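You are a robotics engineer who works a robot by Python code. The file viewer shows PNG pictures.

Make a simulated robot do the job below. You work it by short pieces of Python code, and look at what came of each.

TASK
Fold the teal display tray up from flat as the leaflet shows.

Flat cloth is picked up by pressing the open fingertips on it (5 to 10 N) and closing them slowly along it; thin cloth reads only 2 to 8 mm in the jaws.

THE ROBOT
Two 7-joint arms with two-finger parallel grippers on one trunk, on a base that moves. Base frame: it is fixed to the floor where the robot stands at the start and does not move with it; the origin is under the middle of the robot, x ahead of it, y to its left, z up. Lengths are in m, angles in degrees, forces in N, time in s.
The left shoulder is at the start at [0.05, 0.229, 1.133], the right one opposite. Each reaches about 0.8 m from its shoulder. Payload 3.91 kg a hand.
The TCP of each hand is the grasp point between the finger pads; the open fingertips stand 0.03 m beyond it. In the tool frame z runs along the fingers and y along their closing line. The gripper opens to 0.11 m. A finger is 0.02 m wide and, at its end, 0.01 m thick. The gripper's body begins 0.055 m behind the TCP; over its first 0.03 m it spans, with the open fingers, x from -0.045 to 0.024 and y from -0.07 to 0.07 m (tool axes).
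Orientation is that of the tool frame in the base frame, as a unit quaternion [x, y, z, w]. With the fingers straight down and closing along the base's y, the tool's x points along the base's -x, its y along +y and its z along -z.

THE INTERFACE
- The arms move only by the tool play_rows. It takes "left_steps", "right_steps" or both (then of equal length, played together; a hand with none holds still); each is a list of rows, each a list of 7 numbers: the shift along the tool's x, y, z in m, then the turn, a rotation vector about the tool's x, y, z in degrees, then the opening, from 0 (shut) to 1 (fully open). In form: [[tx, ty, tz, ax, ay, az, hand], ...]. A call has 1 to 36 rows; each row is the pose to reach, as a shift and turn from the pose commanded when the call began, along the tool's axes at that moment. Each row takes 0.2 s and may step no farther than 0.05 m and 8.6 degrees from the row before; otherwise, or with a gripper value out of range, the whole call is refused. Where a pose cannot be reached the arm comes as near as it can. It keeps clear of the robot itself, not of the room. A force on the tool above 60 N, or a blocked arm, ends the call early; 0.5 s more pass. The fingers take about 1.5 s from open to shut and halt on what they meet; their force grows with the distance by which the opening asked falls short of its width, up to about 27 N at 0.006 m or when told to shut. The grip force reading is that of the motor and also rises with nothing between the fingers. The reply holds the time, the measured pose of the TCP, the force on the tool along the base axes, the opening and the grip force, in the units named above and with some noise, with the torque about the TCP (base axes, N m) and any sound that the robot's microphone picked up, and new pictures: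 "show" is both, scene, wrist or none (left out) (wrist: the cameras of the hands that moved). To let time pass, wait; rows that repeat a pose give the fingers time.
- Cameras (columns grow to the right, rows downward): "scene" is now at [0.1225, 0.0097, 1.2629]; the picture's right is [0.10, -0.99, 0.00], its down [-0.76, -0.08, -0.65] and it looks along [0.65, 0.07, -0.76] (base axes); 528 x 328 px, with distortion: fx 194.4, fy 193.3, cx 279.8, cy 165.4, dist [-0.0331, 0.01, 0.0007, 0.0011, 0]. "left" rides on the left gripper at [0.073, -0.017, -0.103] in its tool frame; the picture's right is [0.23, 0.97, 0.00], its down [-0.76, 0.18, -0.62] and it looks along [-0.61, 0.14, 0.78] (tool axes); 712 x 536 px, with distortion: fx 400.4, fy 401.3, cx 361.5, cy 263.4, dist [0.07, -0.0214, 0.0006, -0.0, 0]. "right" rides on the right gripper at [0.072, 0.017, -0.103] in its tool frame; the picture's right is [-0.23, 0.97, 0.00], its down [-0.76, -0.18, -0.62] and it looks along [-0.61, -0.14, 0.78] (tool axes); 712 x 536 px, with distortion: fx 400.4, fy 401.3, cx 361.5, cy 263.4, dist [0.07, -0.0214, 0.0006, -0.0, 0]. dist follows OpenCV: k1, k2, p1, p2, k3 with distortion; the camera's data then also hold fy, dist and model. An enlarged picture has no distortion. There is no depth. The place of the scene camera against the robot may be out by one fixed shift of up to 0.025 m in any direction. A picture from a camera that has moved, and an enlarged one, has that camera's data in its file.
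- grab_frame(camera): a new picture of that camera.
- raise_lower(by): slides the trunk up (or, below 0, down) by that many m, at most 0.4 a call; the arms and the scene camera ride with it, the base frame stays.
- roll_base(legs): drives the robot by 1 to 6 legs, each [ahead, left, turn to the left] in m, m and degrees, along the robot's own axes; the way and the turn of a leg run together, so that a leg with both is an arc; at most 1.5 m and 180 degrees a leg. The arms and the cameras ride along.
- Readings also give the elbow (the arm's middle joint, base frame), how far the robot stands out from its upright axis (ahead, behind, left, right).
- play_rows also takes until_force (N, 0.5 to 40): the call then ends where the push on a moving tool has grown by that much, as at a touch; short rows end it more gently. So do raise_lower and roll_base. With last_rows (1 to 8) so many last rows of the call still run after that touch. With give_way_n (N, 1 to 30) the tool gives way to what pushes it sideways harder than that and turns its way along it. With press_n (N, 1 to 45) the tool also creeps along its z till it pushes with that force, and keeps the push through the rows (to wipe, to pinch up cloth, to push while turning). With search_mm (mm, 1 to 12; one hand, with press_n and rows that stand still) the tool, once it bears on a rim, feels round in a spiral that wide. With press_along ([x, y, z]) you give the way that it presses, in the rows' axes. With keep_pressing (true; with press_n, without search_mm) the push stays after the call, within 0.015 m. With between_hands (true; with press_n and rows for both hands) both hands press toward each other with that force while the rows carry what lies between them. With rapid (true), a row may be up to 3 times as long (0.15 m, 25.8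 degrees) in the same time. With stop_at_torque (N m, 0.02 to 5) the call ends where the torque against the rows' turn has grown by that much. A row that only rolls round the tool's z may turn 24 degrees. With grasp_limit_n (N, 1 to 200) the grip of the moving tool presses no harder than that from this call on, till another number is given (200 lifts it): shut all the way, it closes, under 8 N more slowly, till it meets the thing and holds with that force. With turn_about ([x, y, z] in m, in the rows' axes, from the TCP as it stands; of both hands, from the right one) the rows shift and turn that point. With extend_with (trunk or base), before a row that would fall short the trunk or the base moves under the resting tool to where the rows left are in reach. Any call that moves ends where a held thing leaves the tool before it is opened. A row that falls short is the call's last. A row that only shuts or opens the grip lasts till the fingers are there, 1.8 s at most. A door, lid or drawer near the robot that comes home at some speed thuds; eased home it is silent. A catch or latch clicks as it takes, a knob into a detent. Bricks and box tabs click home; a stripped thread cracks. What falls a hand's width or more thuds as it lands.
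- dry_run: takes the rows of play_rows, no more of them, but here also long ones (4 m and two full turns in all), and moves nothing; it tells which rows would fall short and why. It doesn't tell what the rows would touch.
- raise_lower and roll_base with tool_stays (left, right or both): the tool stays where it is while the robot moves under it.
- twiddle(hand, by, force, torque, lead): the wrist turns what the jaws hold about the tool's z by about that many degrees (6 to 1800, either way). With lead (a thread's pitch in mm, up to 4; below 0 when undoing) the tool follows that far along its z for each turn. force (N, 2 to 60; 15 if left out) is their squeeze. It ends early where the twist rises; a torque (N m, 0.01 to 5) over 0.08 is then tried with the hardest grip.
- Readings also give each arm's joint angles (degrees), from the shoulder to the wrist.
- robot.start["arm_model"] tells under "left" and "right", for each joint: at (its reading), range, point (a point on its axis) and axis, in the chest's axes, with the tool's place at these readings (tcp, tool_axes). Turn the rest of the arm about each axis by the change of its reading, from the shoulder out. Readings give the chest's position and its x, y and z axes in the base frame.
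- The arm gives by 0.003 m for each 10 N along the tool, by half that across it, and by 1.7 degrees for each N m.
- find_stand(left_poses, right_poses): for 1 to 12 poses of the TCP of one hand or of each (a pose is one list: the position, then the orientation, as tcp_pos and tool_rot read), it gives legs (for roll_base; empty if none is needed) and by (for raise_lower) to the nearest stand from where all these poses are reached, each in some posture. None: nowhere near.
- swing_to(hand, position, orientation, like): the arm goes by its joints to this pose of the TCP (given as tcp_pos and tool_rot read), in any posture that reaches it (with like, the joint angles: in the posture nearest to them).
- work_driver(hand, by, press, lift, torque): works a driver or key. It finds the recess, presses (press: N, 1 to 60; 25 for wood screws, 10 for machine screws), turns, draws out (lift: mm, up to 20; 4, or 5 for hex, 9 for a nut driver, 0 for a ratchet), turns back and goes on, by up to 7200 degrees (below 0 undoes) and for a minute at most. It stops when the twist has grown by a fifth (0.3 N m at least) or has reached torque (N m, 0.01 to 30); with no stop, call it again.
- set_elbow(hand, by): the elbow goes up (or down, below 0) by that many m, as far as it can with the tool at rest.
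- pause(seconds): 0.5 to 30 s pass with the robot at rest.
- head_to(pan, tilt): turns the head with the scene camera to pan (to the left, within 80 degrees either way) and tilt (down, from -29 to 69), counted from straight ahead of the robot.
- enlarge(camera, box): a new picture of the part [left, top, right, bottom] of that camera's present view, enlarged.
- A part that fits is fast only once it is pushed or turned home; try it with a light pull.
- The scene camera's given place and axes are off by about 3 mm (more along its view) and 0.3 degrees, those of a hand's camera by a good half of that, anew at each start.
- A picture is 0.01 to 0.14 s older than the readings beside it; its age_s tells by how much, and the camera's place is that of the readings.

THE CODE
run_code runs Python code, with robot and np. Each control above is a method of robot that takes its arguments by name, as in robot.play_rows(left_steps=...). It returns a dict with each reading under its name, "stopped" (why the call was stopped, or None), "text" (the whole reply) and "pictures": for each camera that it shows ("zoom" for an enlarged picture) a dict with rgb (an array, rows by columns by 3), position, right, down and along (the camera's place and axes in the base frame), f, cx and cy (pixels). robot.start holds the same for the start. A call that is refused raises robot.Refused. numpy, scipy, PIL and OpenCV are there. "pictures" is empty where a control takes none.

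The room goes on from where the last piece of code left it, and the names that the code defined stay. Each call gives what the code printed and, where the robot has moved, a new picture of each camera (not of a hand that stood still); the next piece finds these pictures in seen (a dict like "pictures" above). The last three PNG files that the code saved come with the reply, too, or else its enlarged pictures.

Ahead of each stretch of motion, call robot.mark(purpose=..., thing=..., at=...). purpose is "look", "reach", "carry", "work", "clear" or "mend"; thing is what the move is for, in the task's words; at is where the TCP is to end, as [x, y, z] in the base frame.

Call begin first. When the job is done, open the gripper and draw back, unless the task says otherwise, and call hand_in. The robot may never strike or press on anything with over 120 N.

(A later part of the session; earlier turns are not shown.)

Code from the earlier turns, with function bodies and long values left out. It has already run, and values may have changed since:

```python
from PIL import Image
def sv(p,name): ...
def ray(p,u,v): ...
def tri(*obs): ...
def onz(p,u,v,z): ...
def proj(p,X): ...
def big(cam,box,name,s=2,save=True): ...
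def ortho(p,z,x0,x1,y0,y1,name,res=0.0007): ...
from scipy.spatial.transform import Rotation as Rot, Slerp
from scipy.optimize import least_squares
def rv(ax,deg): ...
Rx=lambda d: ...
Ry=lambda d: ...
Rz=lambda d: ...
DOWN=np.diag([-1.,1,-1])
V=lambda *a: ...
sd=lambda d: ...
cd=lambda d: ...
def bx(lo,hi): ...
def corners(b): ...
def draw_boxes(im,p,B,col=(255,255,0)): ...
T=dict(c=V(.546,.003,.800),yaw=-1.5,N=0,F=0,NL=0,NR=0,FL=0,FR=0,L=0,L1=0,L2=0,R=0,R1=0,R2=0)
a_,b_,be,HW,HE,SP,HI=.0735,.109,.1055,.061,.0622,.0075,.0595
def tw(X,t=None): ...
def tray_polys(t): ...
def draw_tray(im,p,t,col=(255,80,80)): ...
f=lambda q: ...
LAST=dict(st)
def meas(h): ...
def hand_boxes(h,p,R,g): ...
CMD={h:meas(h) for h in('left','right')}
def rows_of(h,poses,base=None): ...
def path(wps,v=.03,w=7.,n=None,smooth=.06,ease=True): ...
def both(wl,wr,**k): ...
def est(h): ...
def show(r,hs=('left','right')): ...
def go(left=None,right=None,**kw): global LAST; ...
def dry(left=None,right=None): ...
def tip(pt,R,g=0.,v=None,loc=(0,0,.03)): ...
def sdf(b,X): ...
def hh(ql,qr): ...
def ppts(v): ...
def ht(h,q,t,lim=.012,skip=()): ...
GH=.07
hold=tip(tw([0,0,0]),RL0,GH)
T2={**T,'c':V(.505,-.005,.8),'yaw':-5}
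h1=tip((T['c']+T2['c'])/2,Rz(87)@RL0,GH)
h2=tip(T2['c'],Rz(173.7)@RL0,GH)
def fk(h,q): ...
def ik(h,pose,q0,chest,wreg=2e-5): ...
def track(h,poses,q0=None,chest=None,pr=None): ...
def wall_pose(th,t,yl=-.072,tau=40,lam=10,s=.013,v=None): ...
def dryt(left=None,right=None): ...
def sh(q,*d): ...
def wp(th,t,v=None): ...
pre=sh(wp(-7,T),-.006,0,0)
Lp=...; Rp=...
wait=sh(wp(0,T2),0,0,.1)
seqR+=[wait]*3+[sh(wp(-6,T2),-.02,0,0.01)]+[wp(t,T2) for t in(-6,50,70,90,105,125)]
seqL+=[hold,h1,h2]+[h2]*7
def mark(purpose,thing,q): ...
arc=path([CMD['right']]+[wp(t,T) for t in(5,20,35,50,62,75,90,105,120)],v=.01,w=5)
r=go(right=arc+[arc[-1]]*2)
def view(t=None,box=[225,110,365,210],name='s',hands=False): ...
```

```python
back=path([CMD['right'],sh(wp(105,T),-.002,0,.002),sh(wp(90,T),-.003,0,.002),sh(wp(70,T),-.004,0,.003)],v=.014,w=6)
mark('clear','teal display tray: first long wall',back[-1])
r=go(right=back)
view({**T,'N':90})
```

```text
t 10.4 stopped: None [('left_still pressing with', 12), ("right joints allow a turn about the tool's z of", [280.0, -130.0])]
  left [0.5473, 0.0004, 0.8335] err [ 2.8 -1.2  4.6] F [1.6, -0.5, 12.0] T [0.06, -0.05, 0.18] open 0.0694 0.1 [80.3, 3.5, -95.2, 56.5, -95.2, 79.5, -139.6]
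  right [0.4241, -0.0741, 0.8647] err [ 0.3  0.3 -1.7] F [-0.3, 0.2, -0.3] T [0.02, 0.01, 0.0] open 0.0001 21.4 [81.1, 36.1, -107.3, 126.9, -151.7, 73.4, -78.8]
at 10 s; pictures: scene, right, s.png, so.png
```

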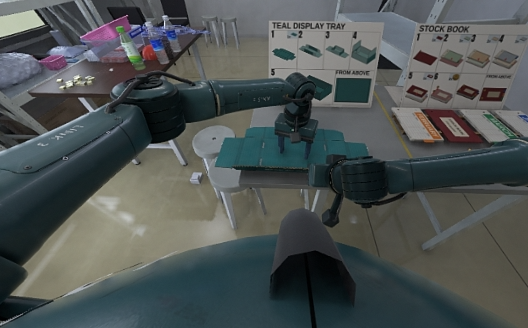

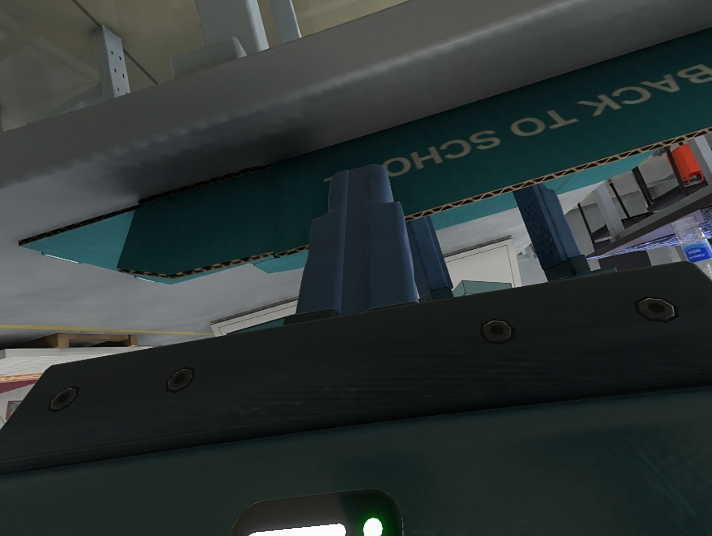

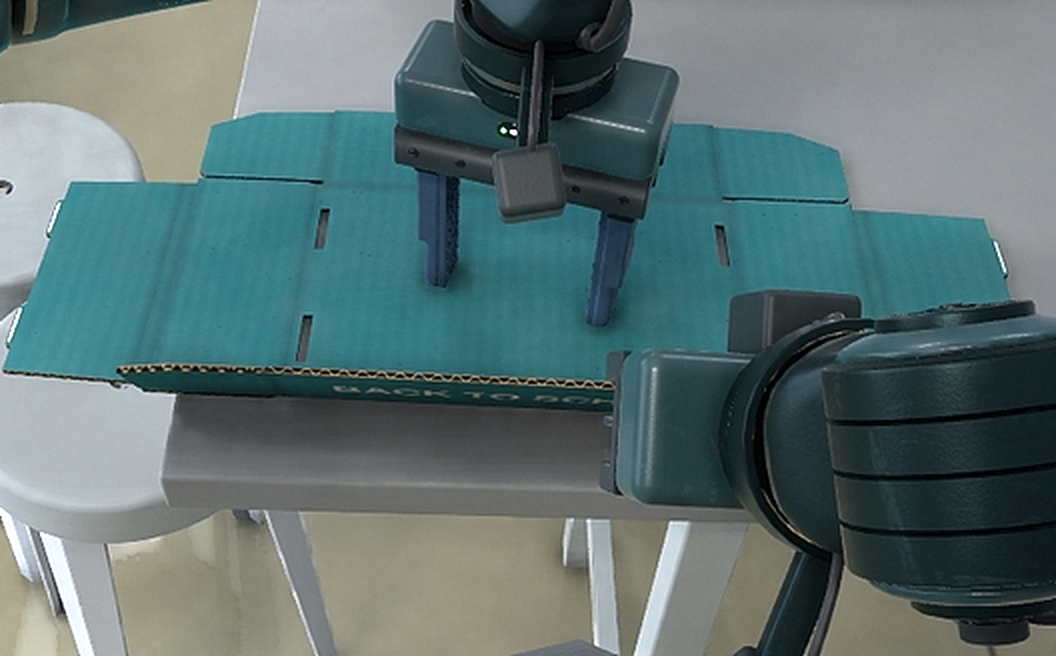

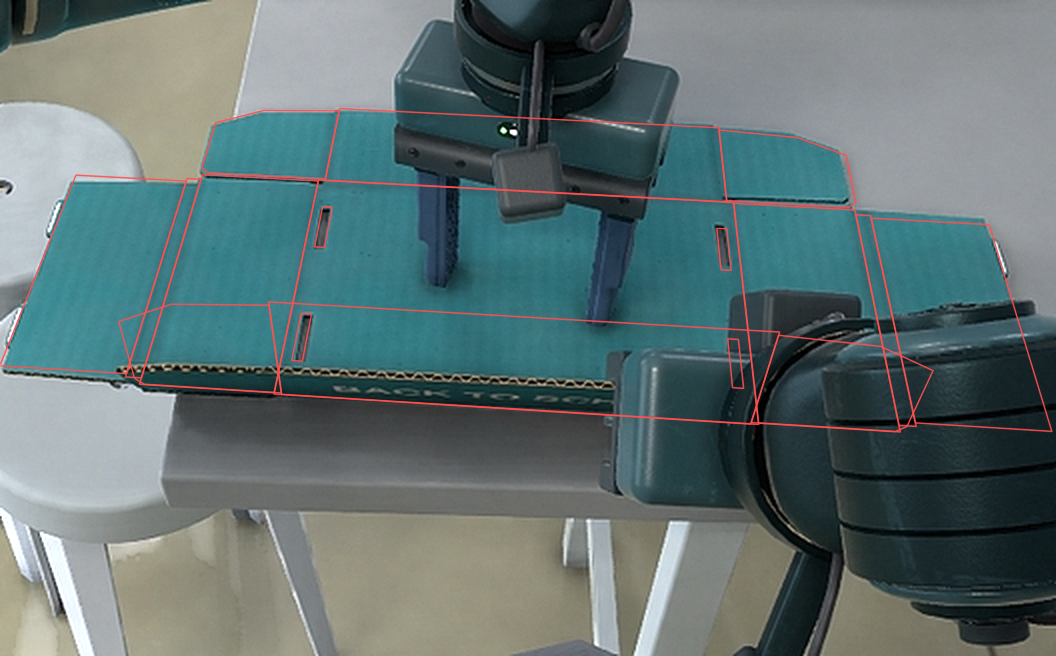

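```python
def fit_tray(t,obs,free):
    # obs: (picture, panel, vertex index or 'c', u, v)
    def mk(x):
        q={**t,'c':t['c'].copy()}
        for k,v in zip(free,x):
            if k in('x','y','z'): q['c']['xyz'.index(k)]=v
            else: q[k]=v
        return q
    def f(x):
        P=tray_polys(mk(x)); return np.concatenate([proj(p,P[k].mean(0) if i=='c' else P[k][i])-V(u,v) for p,k,i,u,v in obs])
    x0=[t['c']['xyz'.index(k)] if k in('x','y','z') else t[k] for k in free]
    s=least_squares(f,x0,x_scale=[.001 if k in('x','y','z') else 1 for k in free]); print(dict(zip(free,s.x.round(4))),'res',s.fun.round(1)); return mk(s.x)
T=fit_tray({**T,'N':60},[('s','slotL1','c',322,228),('s','slotR1','c',722,244),('s','slotL-1','c',304,338),('s','L2',3,5,370),('s','L2',2,71,183),('s','R2',2,985,220),('s','N',2,273,368),('s','NL',3,118,369)],['x','y','yaw','N'])
print(ht('right',meas('right'),T))
p=big('right',[230,100,520,300],'rw'); im=np.clip(p['big']*2.,0,255).astype(np.uint8); draw_tray(im,p,T); Image.fromarray(im).save('rw.png')
print(robot.grab_frame(camera='scene')['text'])
```

```text
{'x': np.float64(0.5465), 'y': np.float64(0.0012), 'yaw': np.float64(2.6967), 'N': np.float64(62.3396)} res [ 2.1  0.3  2.4 -0.1  2.3  1.1 -1.5  3.4  2.3 -2.4  0.9 -4.7 -5.2 -1.
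 -1.5  0.7]
[('N', 'tip-1', 1.4)]
taken
at 10 s; pictures: rw.png
```

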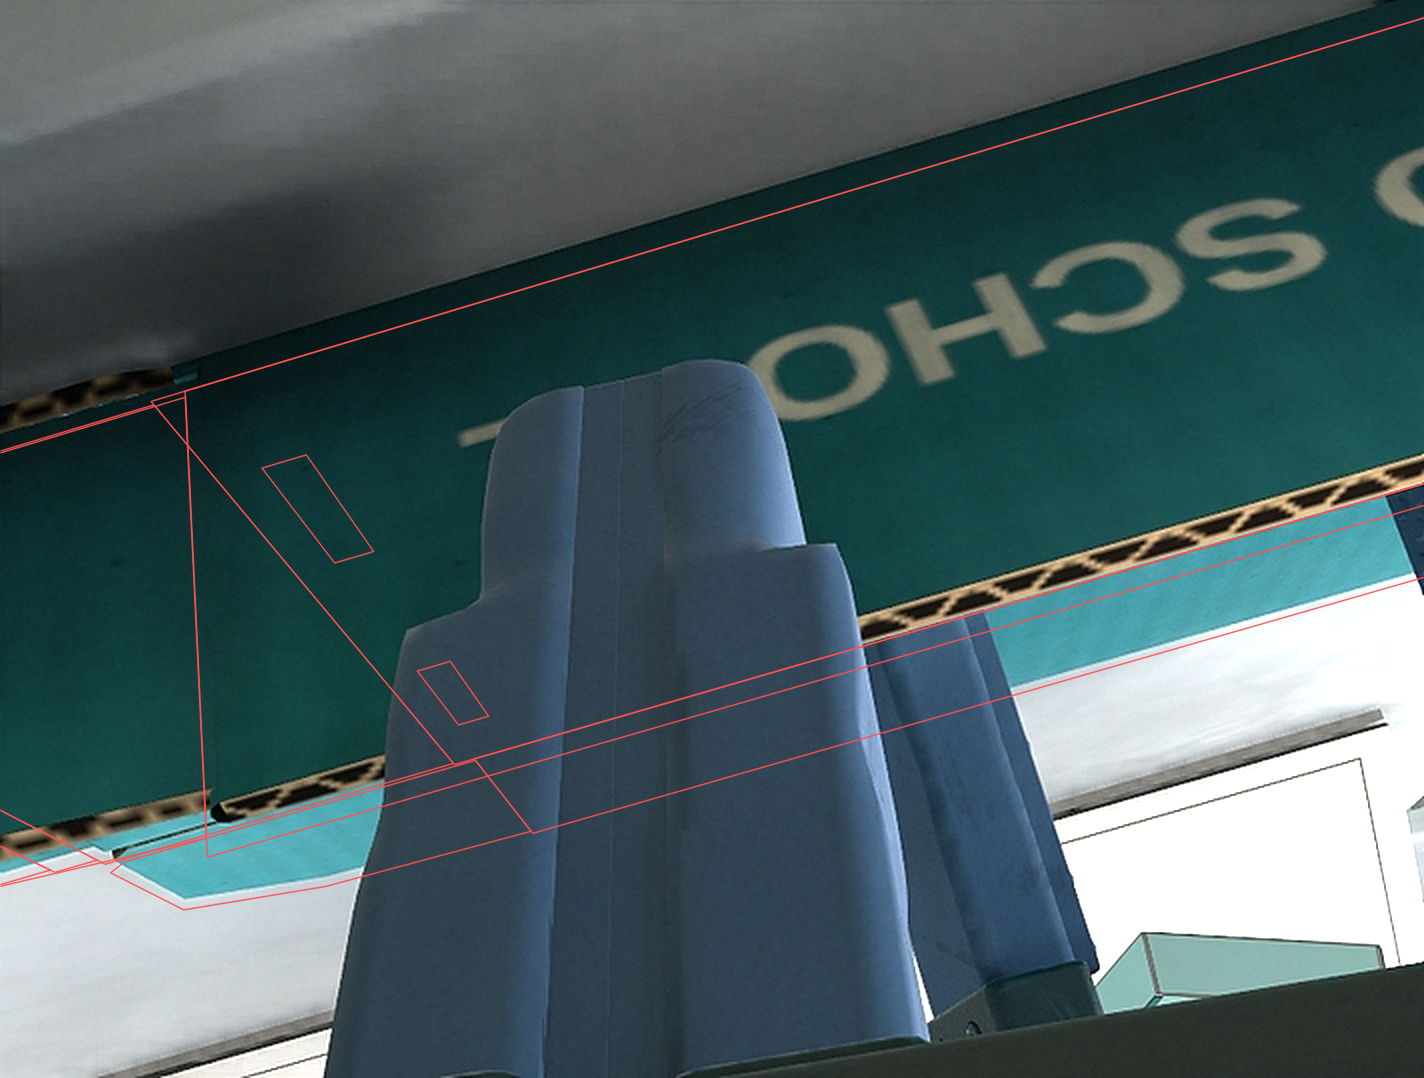

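```python
r=robot.pause(seconds=1.5); LAST.update(r); show(r)
```

```text
t 11.9 stopped: None [('left_mean force', [2.42, -0.79, 12.18]), ('left_still pressing with', 12), ('right_mean force', [-0.64, 0.26, -0.46])]
  left [0.5473, 0.0004, 0.8335] err [ 2.8 -1.2  4.6] F [3.2, -1.0, 12.6] T [0.09, -0.03, 0.14] open 0.0694 0.1 [80.3, 3.5, -95.3, 56.5, -95.2, 79.5, -139.6]
  right [0.4241, -0.074, 0.8648] err [ 0.3  0.4 -1.6] F [-0.4, 0.0, -0.7] T [0.02, 0.03, -0.04] open 0.0001 21.2 [81.1, 36.1, -107.3, 126.9, -151.7, 73.3, -78.8]
at 12 s; pictures: scene
```

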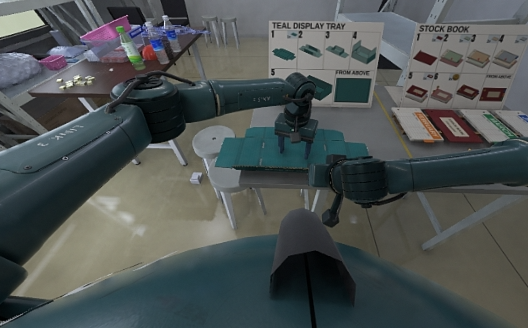

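```python
def tip_pts(g=0.,sides=(1,-1)):
    return np.array([[x,s*(g/2+y),z] for x in(-.0095,.0095) for s in sides for y,z in((0,.0295),(.004,.0295),(.008,.028),(.01,.024))])
def bear(pt,n,R,g=0.,loc=(0,0,.03),gap=.0015,sides=(1,-1),v=None):
    # TCP pose whose fingertip (reference loc over pt) just touches the panel through pt with normal n (pointing away from the finger)
    p=pt-R@V(*loc); d=((p+tip_pts(g,sides)@R.T-pt)@n).max(); q=(p-n*(d+gap),R,g); return q+(v,) if v else q
def wp(th,t,v=None,gap=.0015,yl=-.08):
    if th<=50: return wall_pose(th,t,yl=yl,tau=40,lam=0,v=v)
    tau=np.interp(th,[125,168],[40,15]); lam=np.interp(th,[52,105,150],[0,32,40])
    R=Rz(t['yaw'])@Ry(-tau)@Rx(lam)@DOWN; e=V(-cd(th),0,sd(th)); n=Rz(t['yaw'])@V(sd(th),0,cd(th))
    return bear(tw(V(-a_,yl+.005*sd(lam),-.0013)+.048*e,t),n,R,loc=(-.01,0,.03),gap=gap,v=v)
RL0=Rz(T['yaw'])@DOWN; hold=tip(tw([0,0,0]),RL0,GH)
turn=180+T2['yaw']-T['yaw']; h1=tip((T['c']+T2['c'])/2,Rz(turn/2)@RL0,GH); h2=tip(T2['c'],Rz(turn)@RL0,GH)
for th in(50,60,70,80,90,105,120,135,150,160,168):
    q=wp(th,T); print(th,q[0],hh(hold,q),hh(h2,wp(th,T2)),ht('right',q,{**T,'N':th}),ht('left',hold,{**T,'N':th},skip=['floor']))
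ths=(50,70,90,105,125,150,168,120,70)
print(dryt([hold]*9+[hold,h1,h2]+[h2]*11,[wp(t,T) for t in ths]+[wait]*3+[sh(wp(-6,T2),-.02,0,0.01),wp(-6,T2)]+[wp(t,T2) for t in ths]))
p=big('left',[0,0,712,536],'lw',s=1); im=p['big'].copy(); draw_tray(im,p,T); Image.fromarray(im).save('lw.png')
```

```text
50 [ 0.4168 -0.085   0.8544] (0.0367, 'cam', 'body') (0.0797, 'body', 'tip+1') [('N', 'tip+1', 3.0)] []
60 [ 0.4252 -0.0867  0.8593] (0.0296, 'cam', 'body') (0.0702, 'body', 'tip+1') [('N', 'tip-1', 1.6)] []
70 [ 0.433  -0.0889  0.8626] (0.0259, 'cam', 'body') (0.0622, 'body', 'tip+1') [('N', 'tip-1', 1.3)] []
80 [ 0.4414 -0.0911  0.8643] (0.0232, 'cam', 'body') (0.0548, 'body', 'tip+1') [('N', 'tip-1', 0.8)] []
90 [ 0.4499 -0.0932  0.8644] (0.022, 'cam', 'body') (0.0484, 'body', 'tip+1') [('N', 'tip-1', 0.3)] []
105 [ 0.4627 -0.0961  0.862 ] (0.0299, 'cam', 'body') (0.0413, 'body', 'tip+1') [('N', 'tip-1', -0.2)] []
120 [ 0.4745 -0.0965  0.8578] (0.0326, 'cam', 'body') (0.0367, 'body', 'fin+1') [('N', 'tip-1', -0.7)] []
135 [ 0.4865 -0.0969  0.853 ] (0.0388, 'cam', 'body') (0.0334, 'body', 'body') [('N', 'tip-1', -1.3)] []
150 [ 0.4977 -0.0972  0.8465] (0.0313, 'body', 'body') (0.0197, 'body', 'body') [('N', 'tip-1', -1.5)] [('N', 'fin-1', 10.7)]
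160 [ 0.5038 -0.097   0.8412] (0.0204, 'body', 'body') (0.0184, 'body', 'body') [('floor', 'tip-1', 7.6), ('N', 'tip-1', -1.7)] [('N', 'tip+1', 6.2)]
168 [ 0.5076 -0.0968  0.8373] (0.0184, 'body', 'body') (0.0184, 'body', 'body') [('floor', 'tip-1', 4.5), ('N', 'tip-1', -1.7)] [('N', 'tip-1', 3.8)]
left hand would fall short: row 12, 13, 14, 15, 16, 17, 18, 19, 20, 21, 22, 23 (row 12: joint 7 at its end (1 is at the shoulder); short by 0.01 m and 131.0 degrees; another posture of the arm reaches the last pose; with extend_with the robot looks for a place from which the rows are in reach)
at 12 s; pictures: scene, lw.png
```

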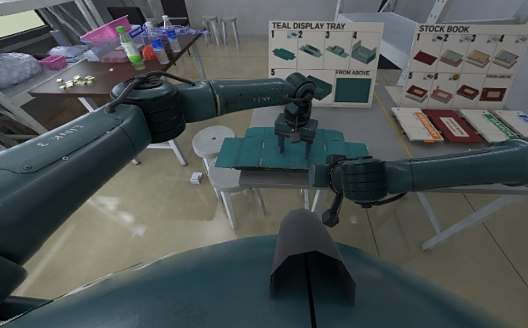

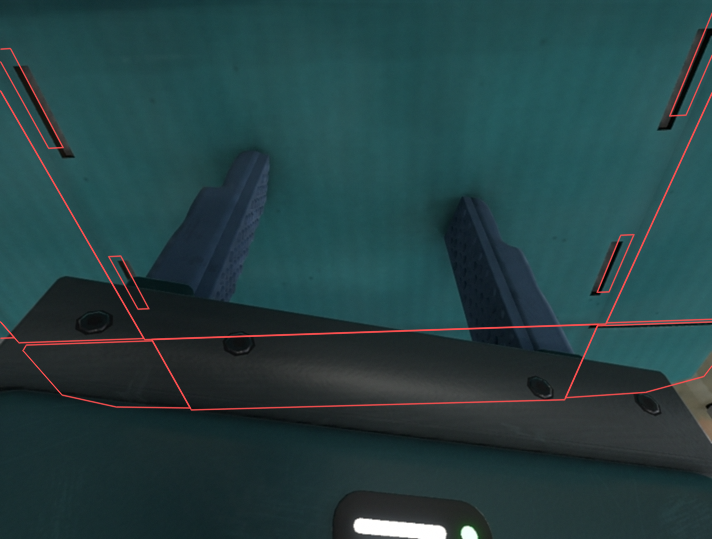

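```python
def rows_of(h,poses,base=None):
    p0,R0,_=base or CMD[h]; out=[]; prev=np.zeros(3)
    for q in poses:
        p,R,g=q[:3]; w=np.degrees(Rot.from_matrix(R0.T@R).as_rotvec()); n=np.linalg.norm(w)
        if n>90 and np.linalg.norm(w*(1-360/n)-prev)<np.linalg.norm(w-prev): w=w*(1-360/n)
        prev=w; out.append([*map(float,R0.T@(p-p0)),*map(float,w),float(np.clip(g/.11,0,1))])
    return out
print(dryt([hold]*9+[hold,h1,h2]+[h2]*11,[wp(t,T) for t in ths]+[wait]*3+[sh(wp(-6,T2),-.02,0,0.01),wp(-6,T2)]+[wp(t,T2) for t in ths]))
def wview(h,t=None,box=[0,0,712,536],gain=1.5,name=None,fing=True):
    name=name or h[0]+'w'; p=big(h,box,name,save=False); im=np.clip(p['big']*gain,0,255).astype(np.uint8)
    if t: draw_tray(im,p,t)
    if fing: draw_boxes(im,p,{k:b for k,b in hand_boxes(h,*meas(h)).items() if k[:3]=='tip'})
    Image.fromarray(im).save(name+'.png'); return p
wview('left',T);
```

```text
every row is in reach
at 12 s; pictures: scene, lw.png
```

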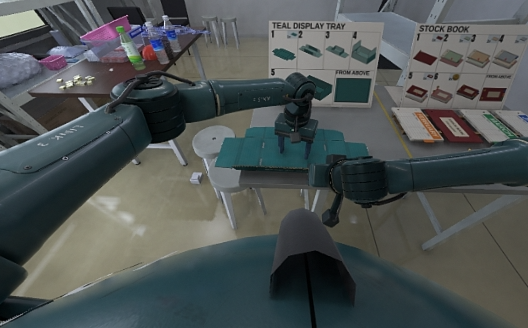

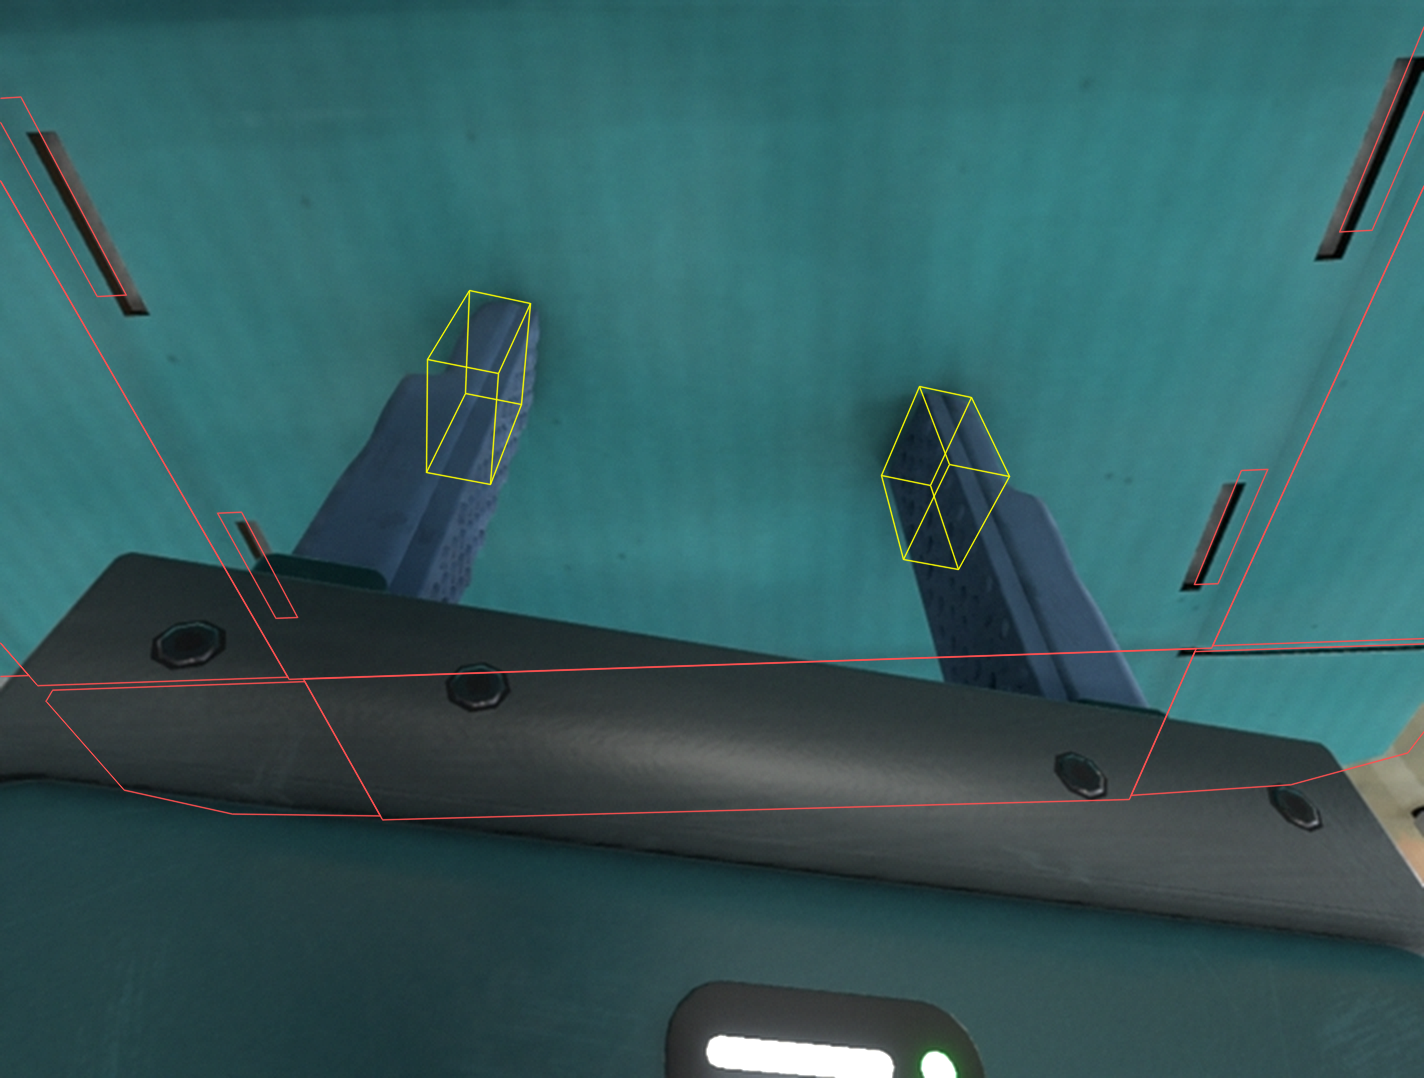

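```python
Tw=fit_tray(T,[('lw','slotL1','c',1212,537),('lw','slotL-1','c',1367,164),('lw','slotR-1','c',91,227)],['x','y','z','yaw'])
print([onz('lw',*u,.803) for u in((1212,537),(1367,164),(91,227))])
T['c'][:2]=V(.5470,.0010); hold=tip(tw([0,0,0]),RL0,GH)
c=CMD['left']; m=meas('left')
Lp=[c,c]+path([(m[0],c[1],GH),(m[0]+V(0,0,.004),c[1],GH,.004),(hold[0]+V(0,0,.006),Rz(-6)@RL0,GH),sh(hold,0,0,.002)],w=7,ease=False)
Rp=path([CMD['right'],sh(wp(44,T),0,.004,0)],v=.008); Rp=Rp+[Rp[-1]]*(len(Lp)-len(Rp)); print(len(Lp),len(Rp))
mark('reach','teal display tray: middle line of its floor',hold)
r=go(Lp,Rp)
mark('work','teal display tray: hold its floor down',hold)
r=go(left=[CMD['left']]*4,press_n=15,keep_pressing=True)
view({**T,'N':55}); wview('left',T);
```

```text
{'x': np.float64(0.5517), 'y': np.float64(0.0013), 'z': np.float64(0.7994), 'yaw': np.float64(2.4732)} res [-1.6  2.8  0.4 -2.1  0.8  0.1]
[array([0.5816, 0.1017, 0.803 ]), array([0.5087, 0.0986, 0.803 ]), array([ 0.5169, -0.0991,  0.803 ])]
6 6
t 13.7 stopped: None [("left joints allow a turn about the tool's z of", [40.0, -300.0]), ("right joints allow a turn about the tool's z of", [270.0, -130.0])]
  left [0.5467, 0.0003, 0.8325] err [-0.3 -0.7 -2.5] F [-0.6, 0.0, 1.8] T [0.01, -0.03, 0.04] open 0.0694 0.1 [80.1, 3.0, -95.0, 55.5, -95.1, 79.9, -123.9]
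  right [0.4129, -0.0803, 0.8493] err [ 0.   1.1 -0.5] F [0.6, -0.9, 0.1] T [0.0, 0.0, -0.03] open 0.0001 21.1 [80.2, 31.3, -110.3, 126.2, -152.5, 82.6, -75.4]
t 14.7 stopped: None [('left_mean force', [-1.93, 1.68, 11.6]), ('left_still pressing with', 15), ('right_mean force', [0.21, 0.38, 0.14]), ("left joints allow a turn about the tool's z of", [40.0, -300.0])]
  left [0.5466, 0.0003, 0.8323] err [-0.5  0.4  4.8] F [-3.4, 2.8, 15.9] T [0.04, 0.09, 0.04] open 0.0694 0.1 [80.0, 2.8, -95.0, 55.0, -95.2, 79.9, -124.2]
  right [0.4135, -0.0805, 0.8493] err [ 0.6  0.9 -0.5] F [0.3, 0.1, -0.2] T [0.02, -0.03, -0.01] open 0.0001 20.8 [80.2, 31.3, -110.3, 126.1, -152.5, 82.6, -75.3]
at 15 s; pictures: scene, right, left, s.png, so.png, lw.png
```

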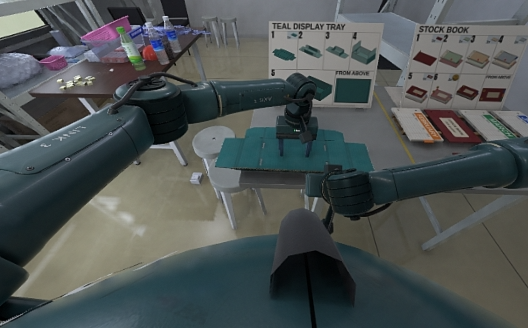

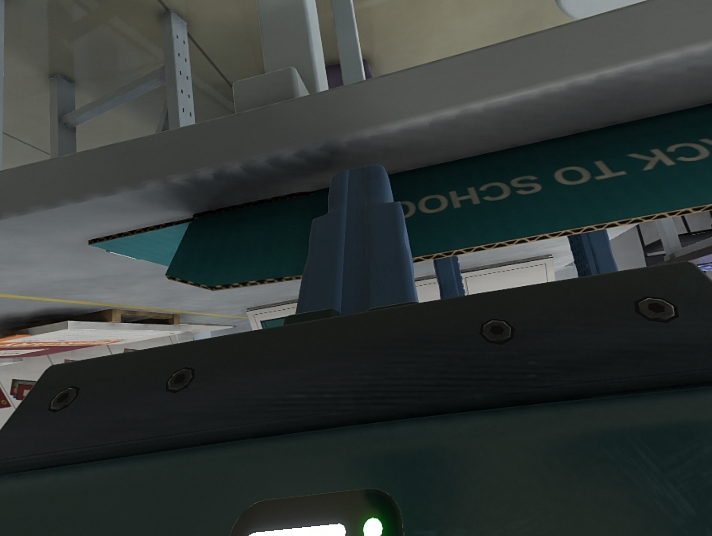

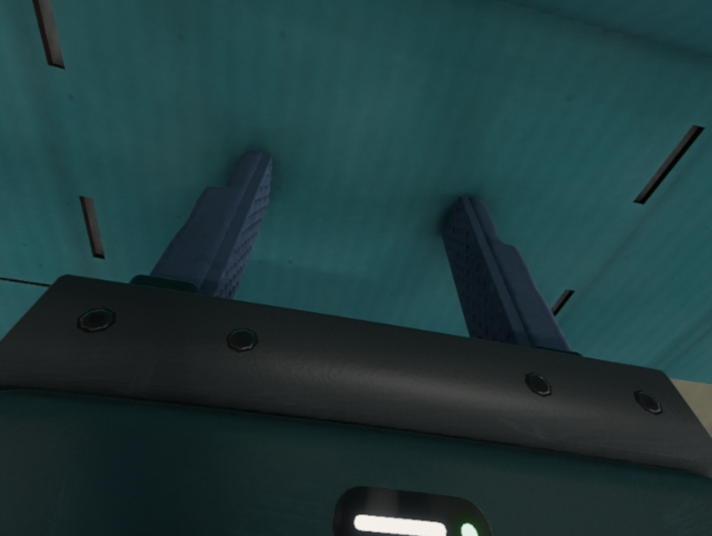

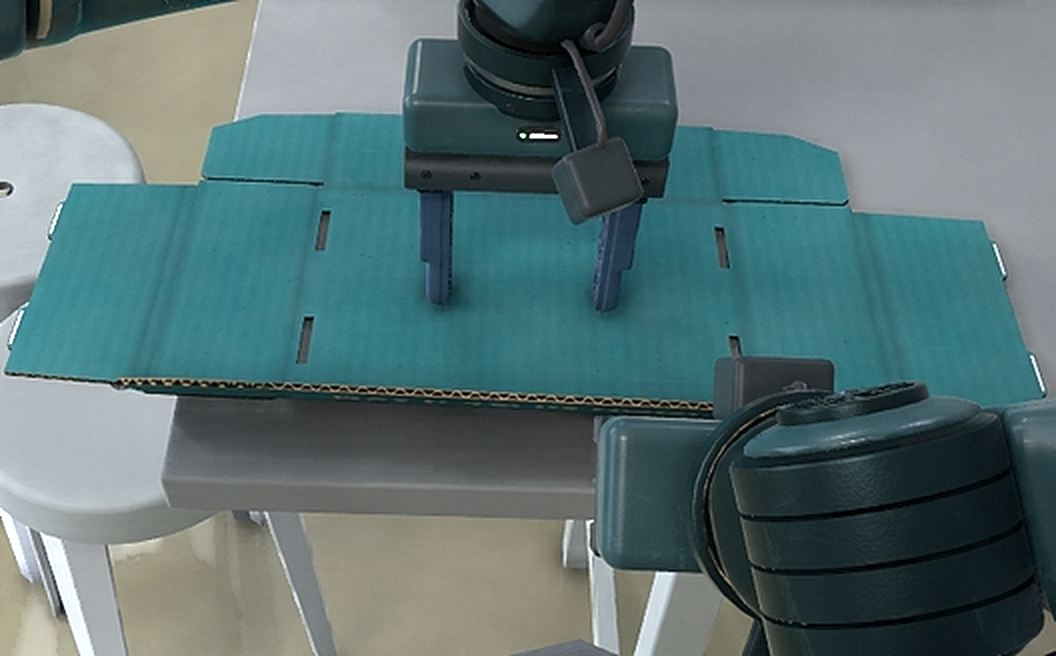

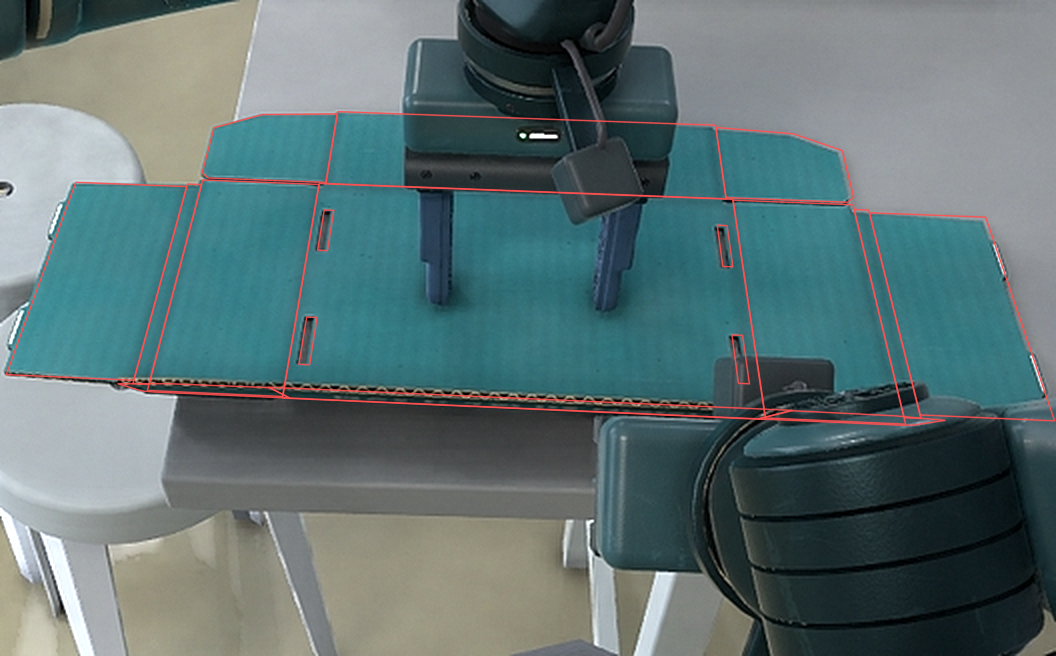

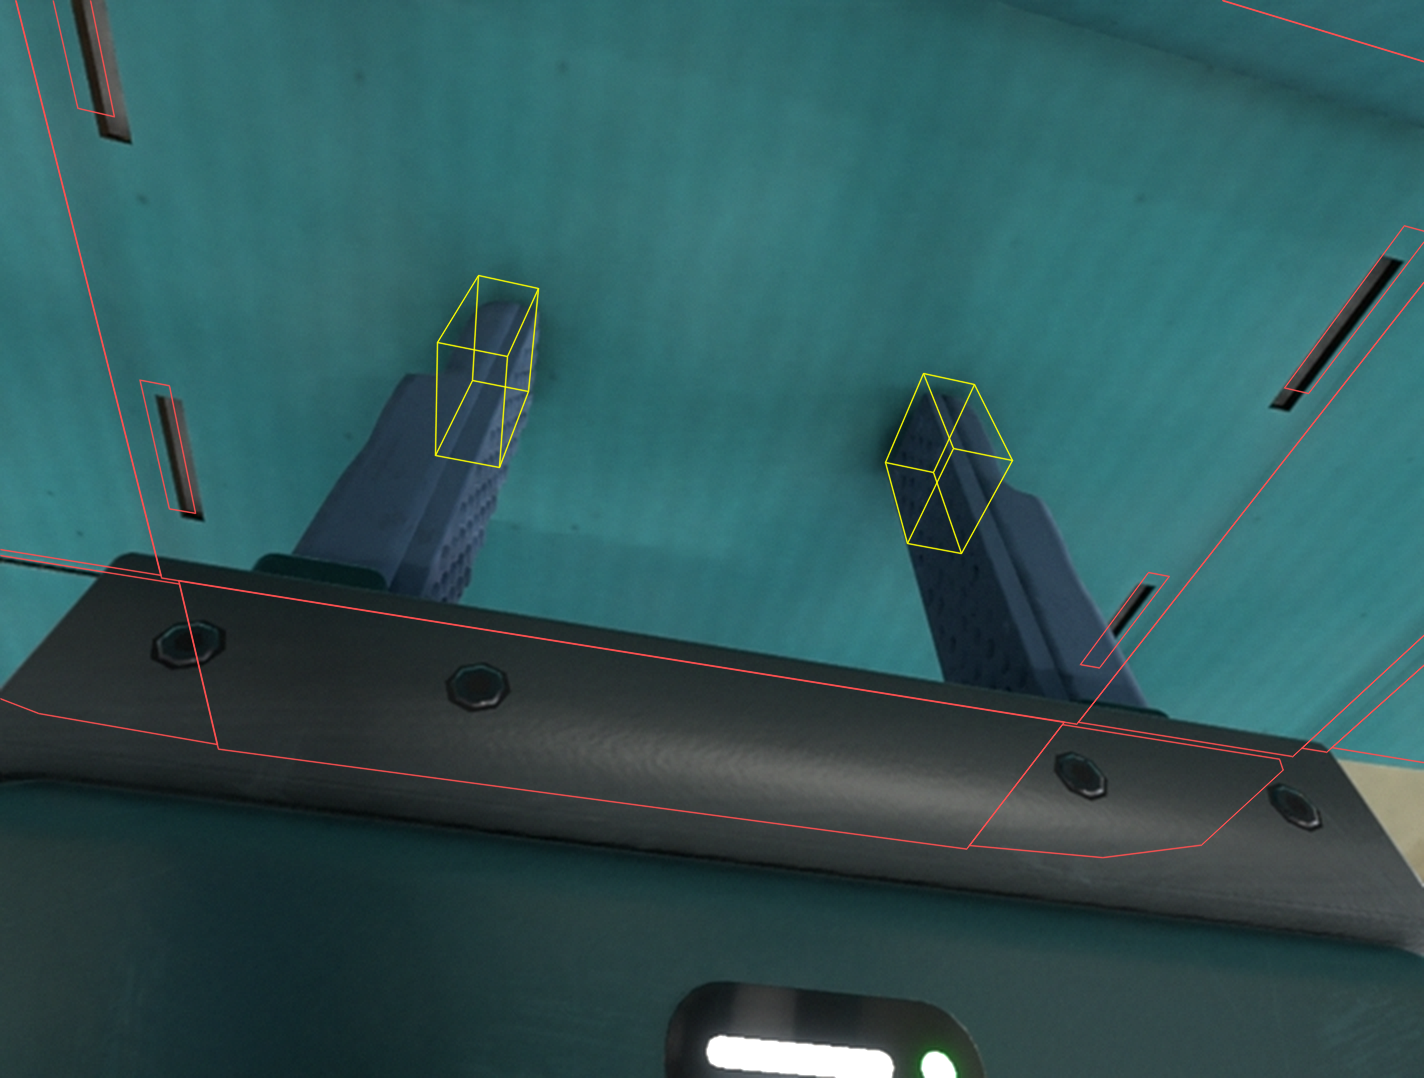

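```python
def est(h):
    p,R,g=meas(h); F=R.T@V(*LAST[h+'_contact_force']); return p-R@(F*V(.0002,.0002,.0005))
arc=path([CMD['right']]+[wp(t,T) for t in(60,75,90,105,120,135,150,165)],v=.008,w=5)
mark('work','teal display tray: crease the first long wall',arc[-1])
r=go(right=arc+[arc[-1]]*2,until_force=12)
view({**T,'N':160})
```

```text
t 20.2 stopped: stopped in row 15 (right hand): the force on the tool changed by as much as was asked; the commanded pose now lies on the row's line, as far along as the tool got [('left_still pressing with', 15), ("right joints allow a turn about the tool's z of", [320.0, -20.0]), ('stopped in row 15 (right hand)', "the force on the tool changed by as much as was asked; the commanded pose now lies on the row's line, as far along as the tool got")]
  left [0.548, 0.0009, 0.8336] err [0.9 1.  6.1] F [0.9, -0.7, 15.2] T [0.09, -0.02, 0.12] open 0.0701 0.2 [80.0, 2.8, -95.0, 55.0, -95.3, 79.6, -123.9]
  right [0.4951, -0.098, 0.8544] err [-1.3 -0.7  1.5] F [-4.8, 0.3, 3.6] T [0.04, 0.01, 0.05] open 0.0001 20.8 [67.0, 49.1, -87.6, 101.7, -93.2, 32.8, -147.3]
at 20 s; pictures: scene, right, s.png, so.png
```

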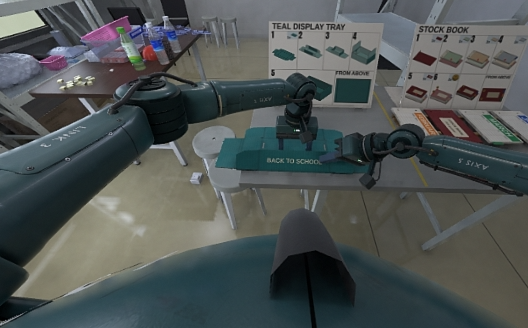

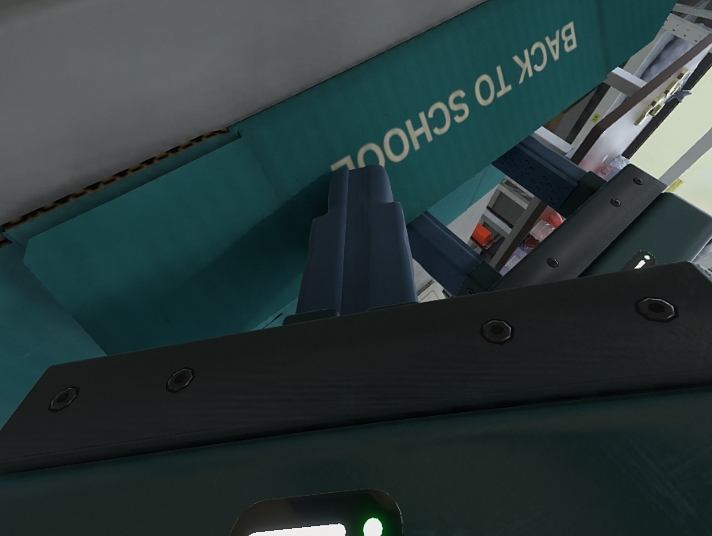

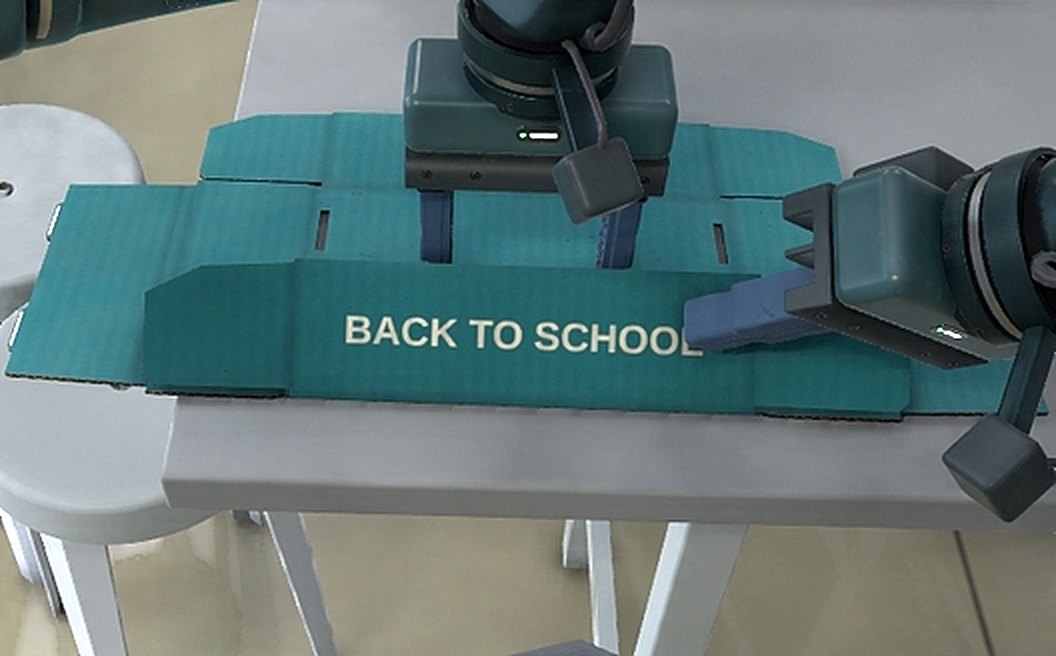

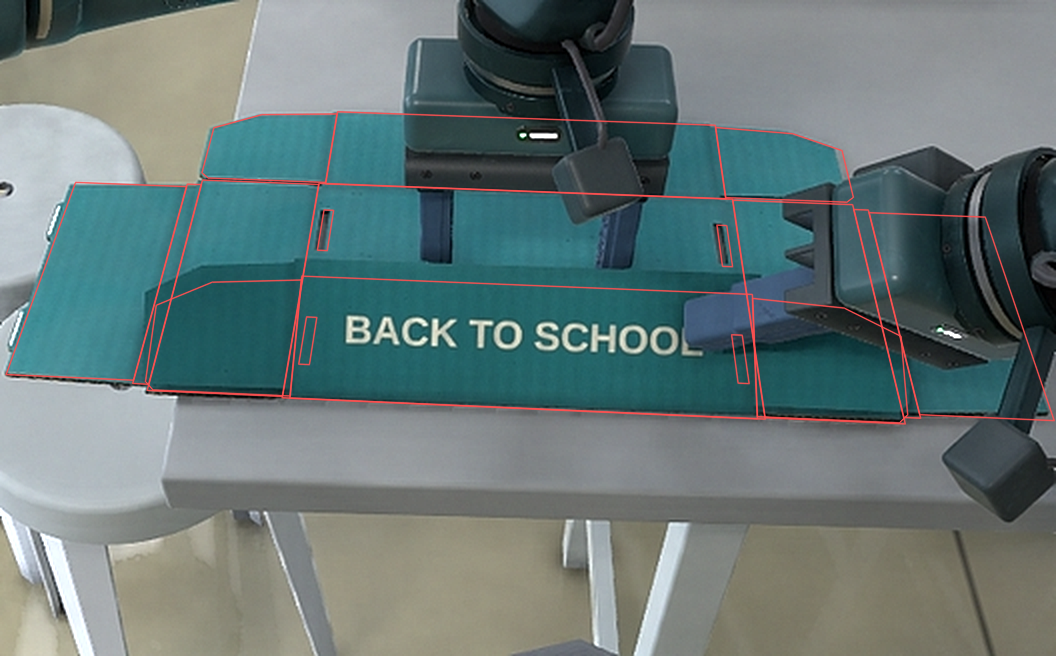

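```python
print(r['text'][:400])
for i in range(11,len(arc)): print(i+1,arc[i][0],np.degrees(Rot.from_matrix(arc[i][1].T@meas('right')[1]).magnitude()))
def tl(X,t=None): t=t or T; return (np.asarray(X)-t['c'])@Rz(t['yaw'])
T=fit_tray({**T,'N':140},[('s','slotL1','c',322,229),('s','slotR1','c',719,243),('s','L2',3,6,373),('s','L2',2,71,185),('s','F',2,334,113),('s','F',3,708,125),('s','N',2,296,260)],['x','y','yaw','N'])
def wall_ang(q):
    P=tl(q[0]+tip_pts()@q[1].T)-V(-a_,0,-.0013); rr=np.hypot(P[:,0],P[:,2]); an=np.degrees(np.arctan2(P[:,2],-P[:,0])+.0013/rr); i=an.argmax(); return an[i].round(1),rr[i].round(4)
print(wall_ang(meas('right')),[wall_ang(q) for q in arc[11:16]])
```

```text
time_s: 20.2
left_tcp_pos: [0.548, 0.0009, 0.8336]
left_tool_rot: [-0.025, 1.0, 0.0, 0.002]
left_contact_force: [0.9, -0.7, 15.2]
left_still pressing with: 15
left_wrist_torque: [0.09, -0.02, 0.12]
left_opening: 0.0701
left_grasp_force: 0.2
left_joint angles: [80.0, 2.8, -95.0, 55.0, -95.3, 79.6, -123.9]
left_elbow: [0.3557, 0.2223, 1.0791]
right_tcp_pos: [0.4951, -0.098, 0.8544]
right_tool_rot: [
12 [ 0.4898 -0.0972  0.8517] 6.319722884373706
13 [ 0.4958 -0.0974  0.8482] 1.541025693081608
14 [ 0.5012 -0.0974  0.8442] 3.801411437118826
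15 [ 0.505  -0.0972  0.8407] 7.729233747717374
16 [ 0.5068 -0.0971  0.8388] 9.698526702131598
{'x': np.float64(0.5483), 'y': np.float64(0.0021), 'yaw': np.float64(3.179), 'N': np.float64(140.4221)} res [ 0.5 -0.3  1.9 -1.  -1.9  2.2  0.7 -2.4 -0.8 -2.4  2.4 -2.9 -2.3  3.1]
(np.float64(138.3), np.float64(0.0485)) [(np.float64(136.6), np.float64(0.0455)), (np.float64(145.0), np.float64(0.0455)), (np.float64(153.3), np.float64(0.0455)), (np.float64(160.0), np.float64(0.0456)), (np.float64(163.4), np.float64(0.0267))]
at 20 s; pictures: none, as the robot has not moved
```

```python
n=Rz(T['yaw'])@V(sd(146),0,cd(146))
q=[sh(CMD['right'],*(n*.002*i)) for i in range(1,6)]
mark('work','teal display tray: crease the first long wall',q[-1])
r=go(right=q,until_force=4); print(wall_ang(meas('right')))
```

```text
t 21.6 stopped: stopped in row 5 (right hand): the force on the tool changed by as much as was asked; the commanded pose now lies on the row's line, as far along as the tool got [('left_still pressing with', 15), ("right joints allow a turn about the tool's z of", [320.0, -20.0]), ('stopped in row 5 (right hand)', "the force on the tool changed by as much as was asked; the commanded pose now lies on the row's line, as far along as the tool got")]
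  left [0.548, 0.0009, 0.8336] err [0.9 1.  6.1] F [0.4, 0.1, 14.7] T [0.09, 0.05, 0.15] open 0.0701 0.3 [80.0, 2.8, -95.0, 55.0, -95.3, 79.6, -123.9]
  right [0.4967, -0.0977, 0.8535] err [-1.5 -0.8  1.8] F [-5.2, 0.4, 4.5] T [0.07, 0.07, 0.04] open 0.0001 21.2 [66.6, 49.1, -87.3, 101.4, -92.6, 32.5, -148.4]
(np.float64(140.2), np.float64(0.0492))
at 22 s; pictures: scene
```

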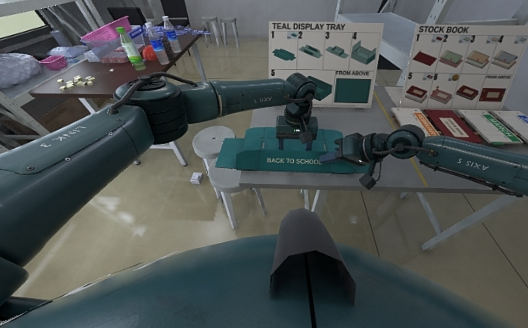

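```python
wait=sh(wp(0,T2),0.005,0,.095)
back=path([CMD['right'],sh(wp(120,T),-.001,0,.002)+(.012,),sh(wp(100,T),-.003,0,.003)+(.012,),sh(wp(75,T),-.004,0,.006)+(.014,),wait],v=.025,w=7)
mark('clear','teal display tray: first long wall',back[-1])
r=go(right=back)
view({**T,'N':80})
```

```text
t 24.6 stopped: None [('left_still pressing with', 15), ("right joints allow a turn about the tool's z of", [250.0, -160.0])]
  left [0.5481, 0.0008, 0.8336] err [1.  0.9 6.1] F [0.0, 0.3, 13.8] T [0.06, 0.05, 0.15] open 0.0701 0.1 [80.1, 2.8, -94.9, 55.1, -95.2, 79.8, -124.0]
  right [0.3514, -0.0718, 0.9018] err [ 0.9 -0.4  0.2] F [0.2, 0.2, -0.4] T [0.0, 0.02, -0.01] open 0.0001 21.6 [67.5, 25.6, -92.3, 136.6, -151.0, 111.6, -74.6]
at 25 s; pictures: scene, right, s.png, so.png
```

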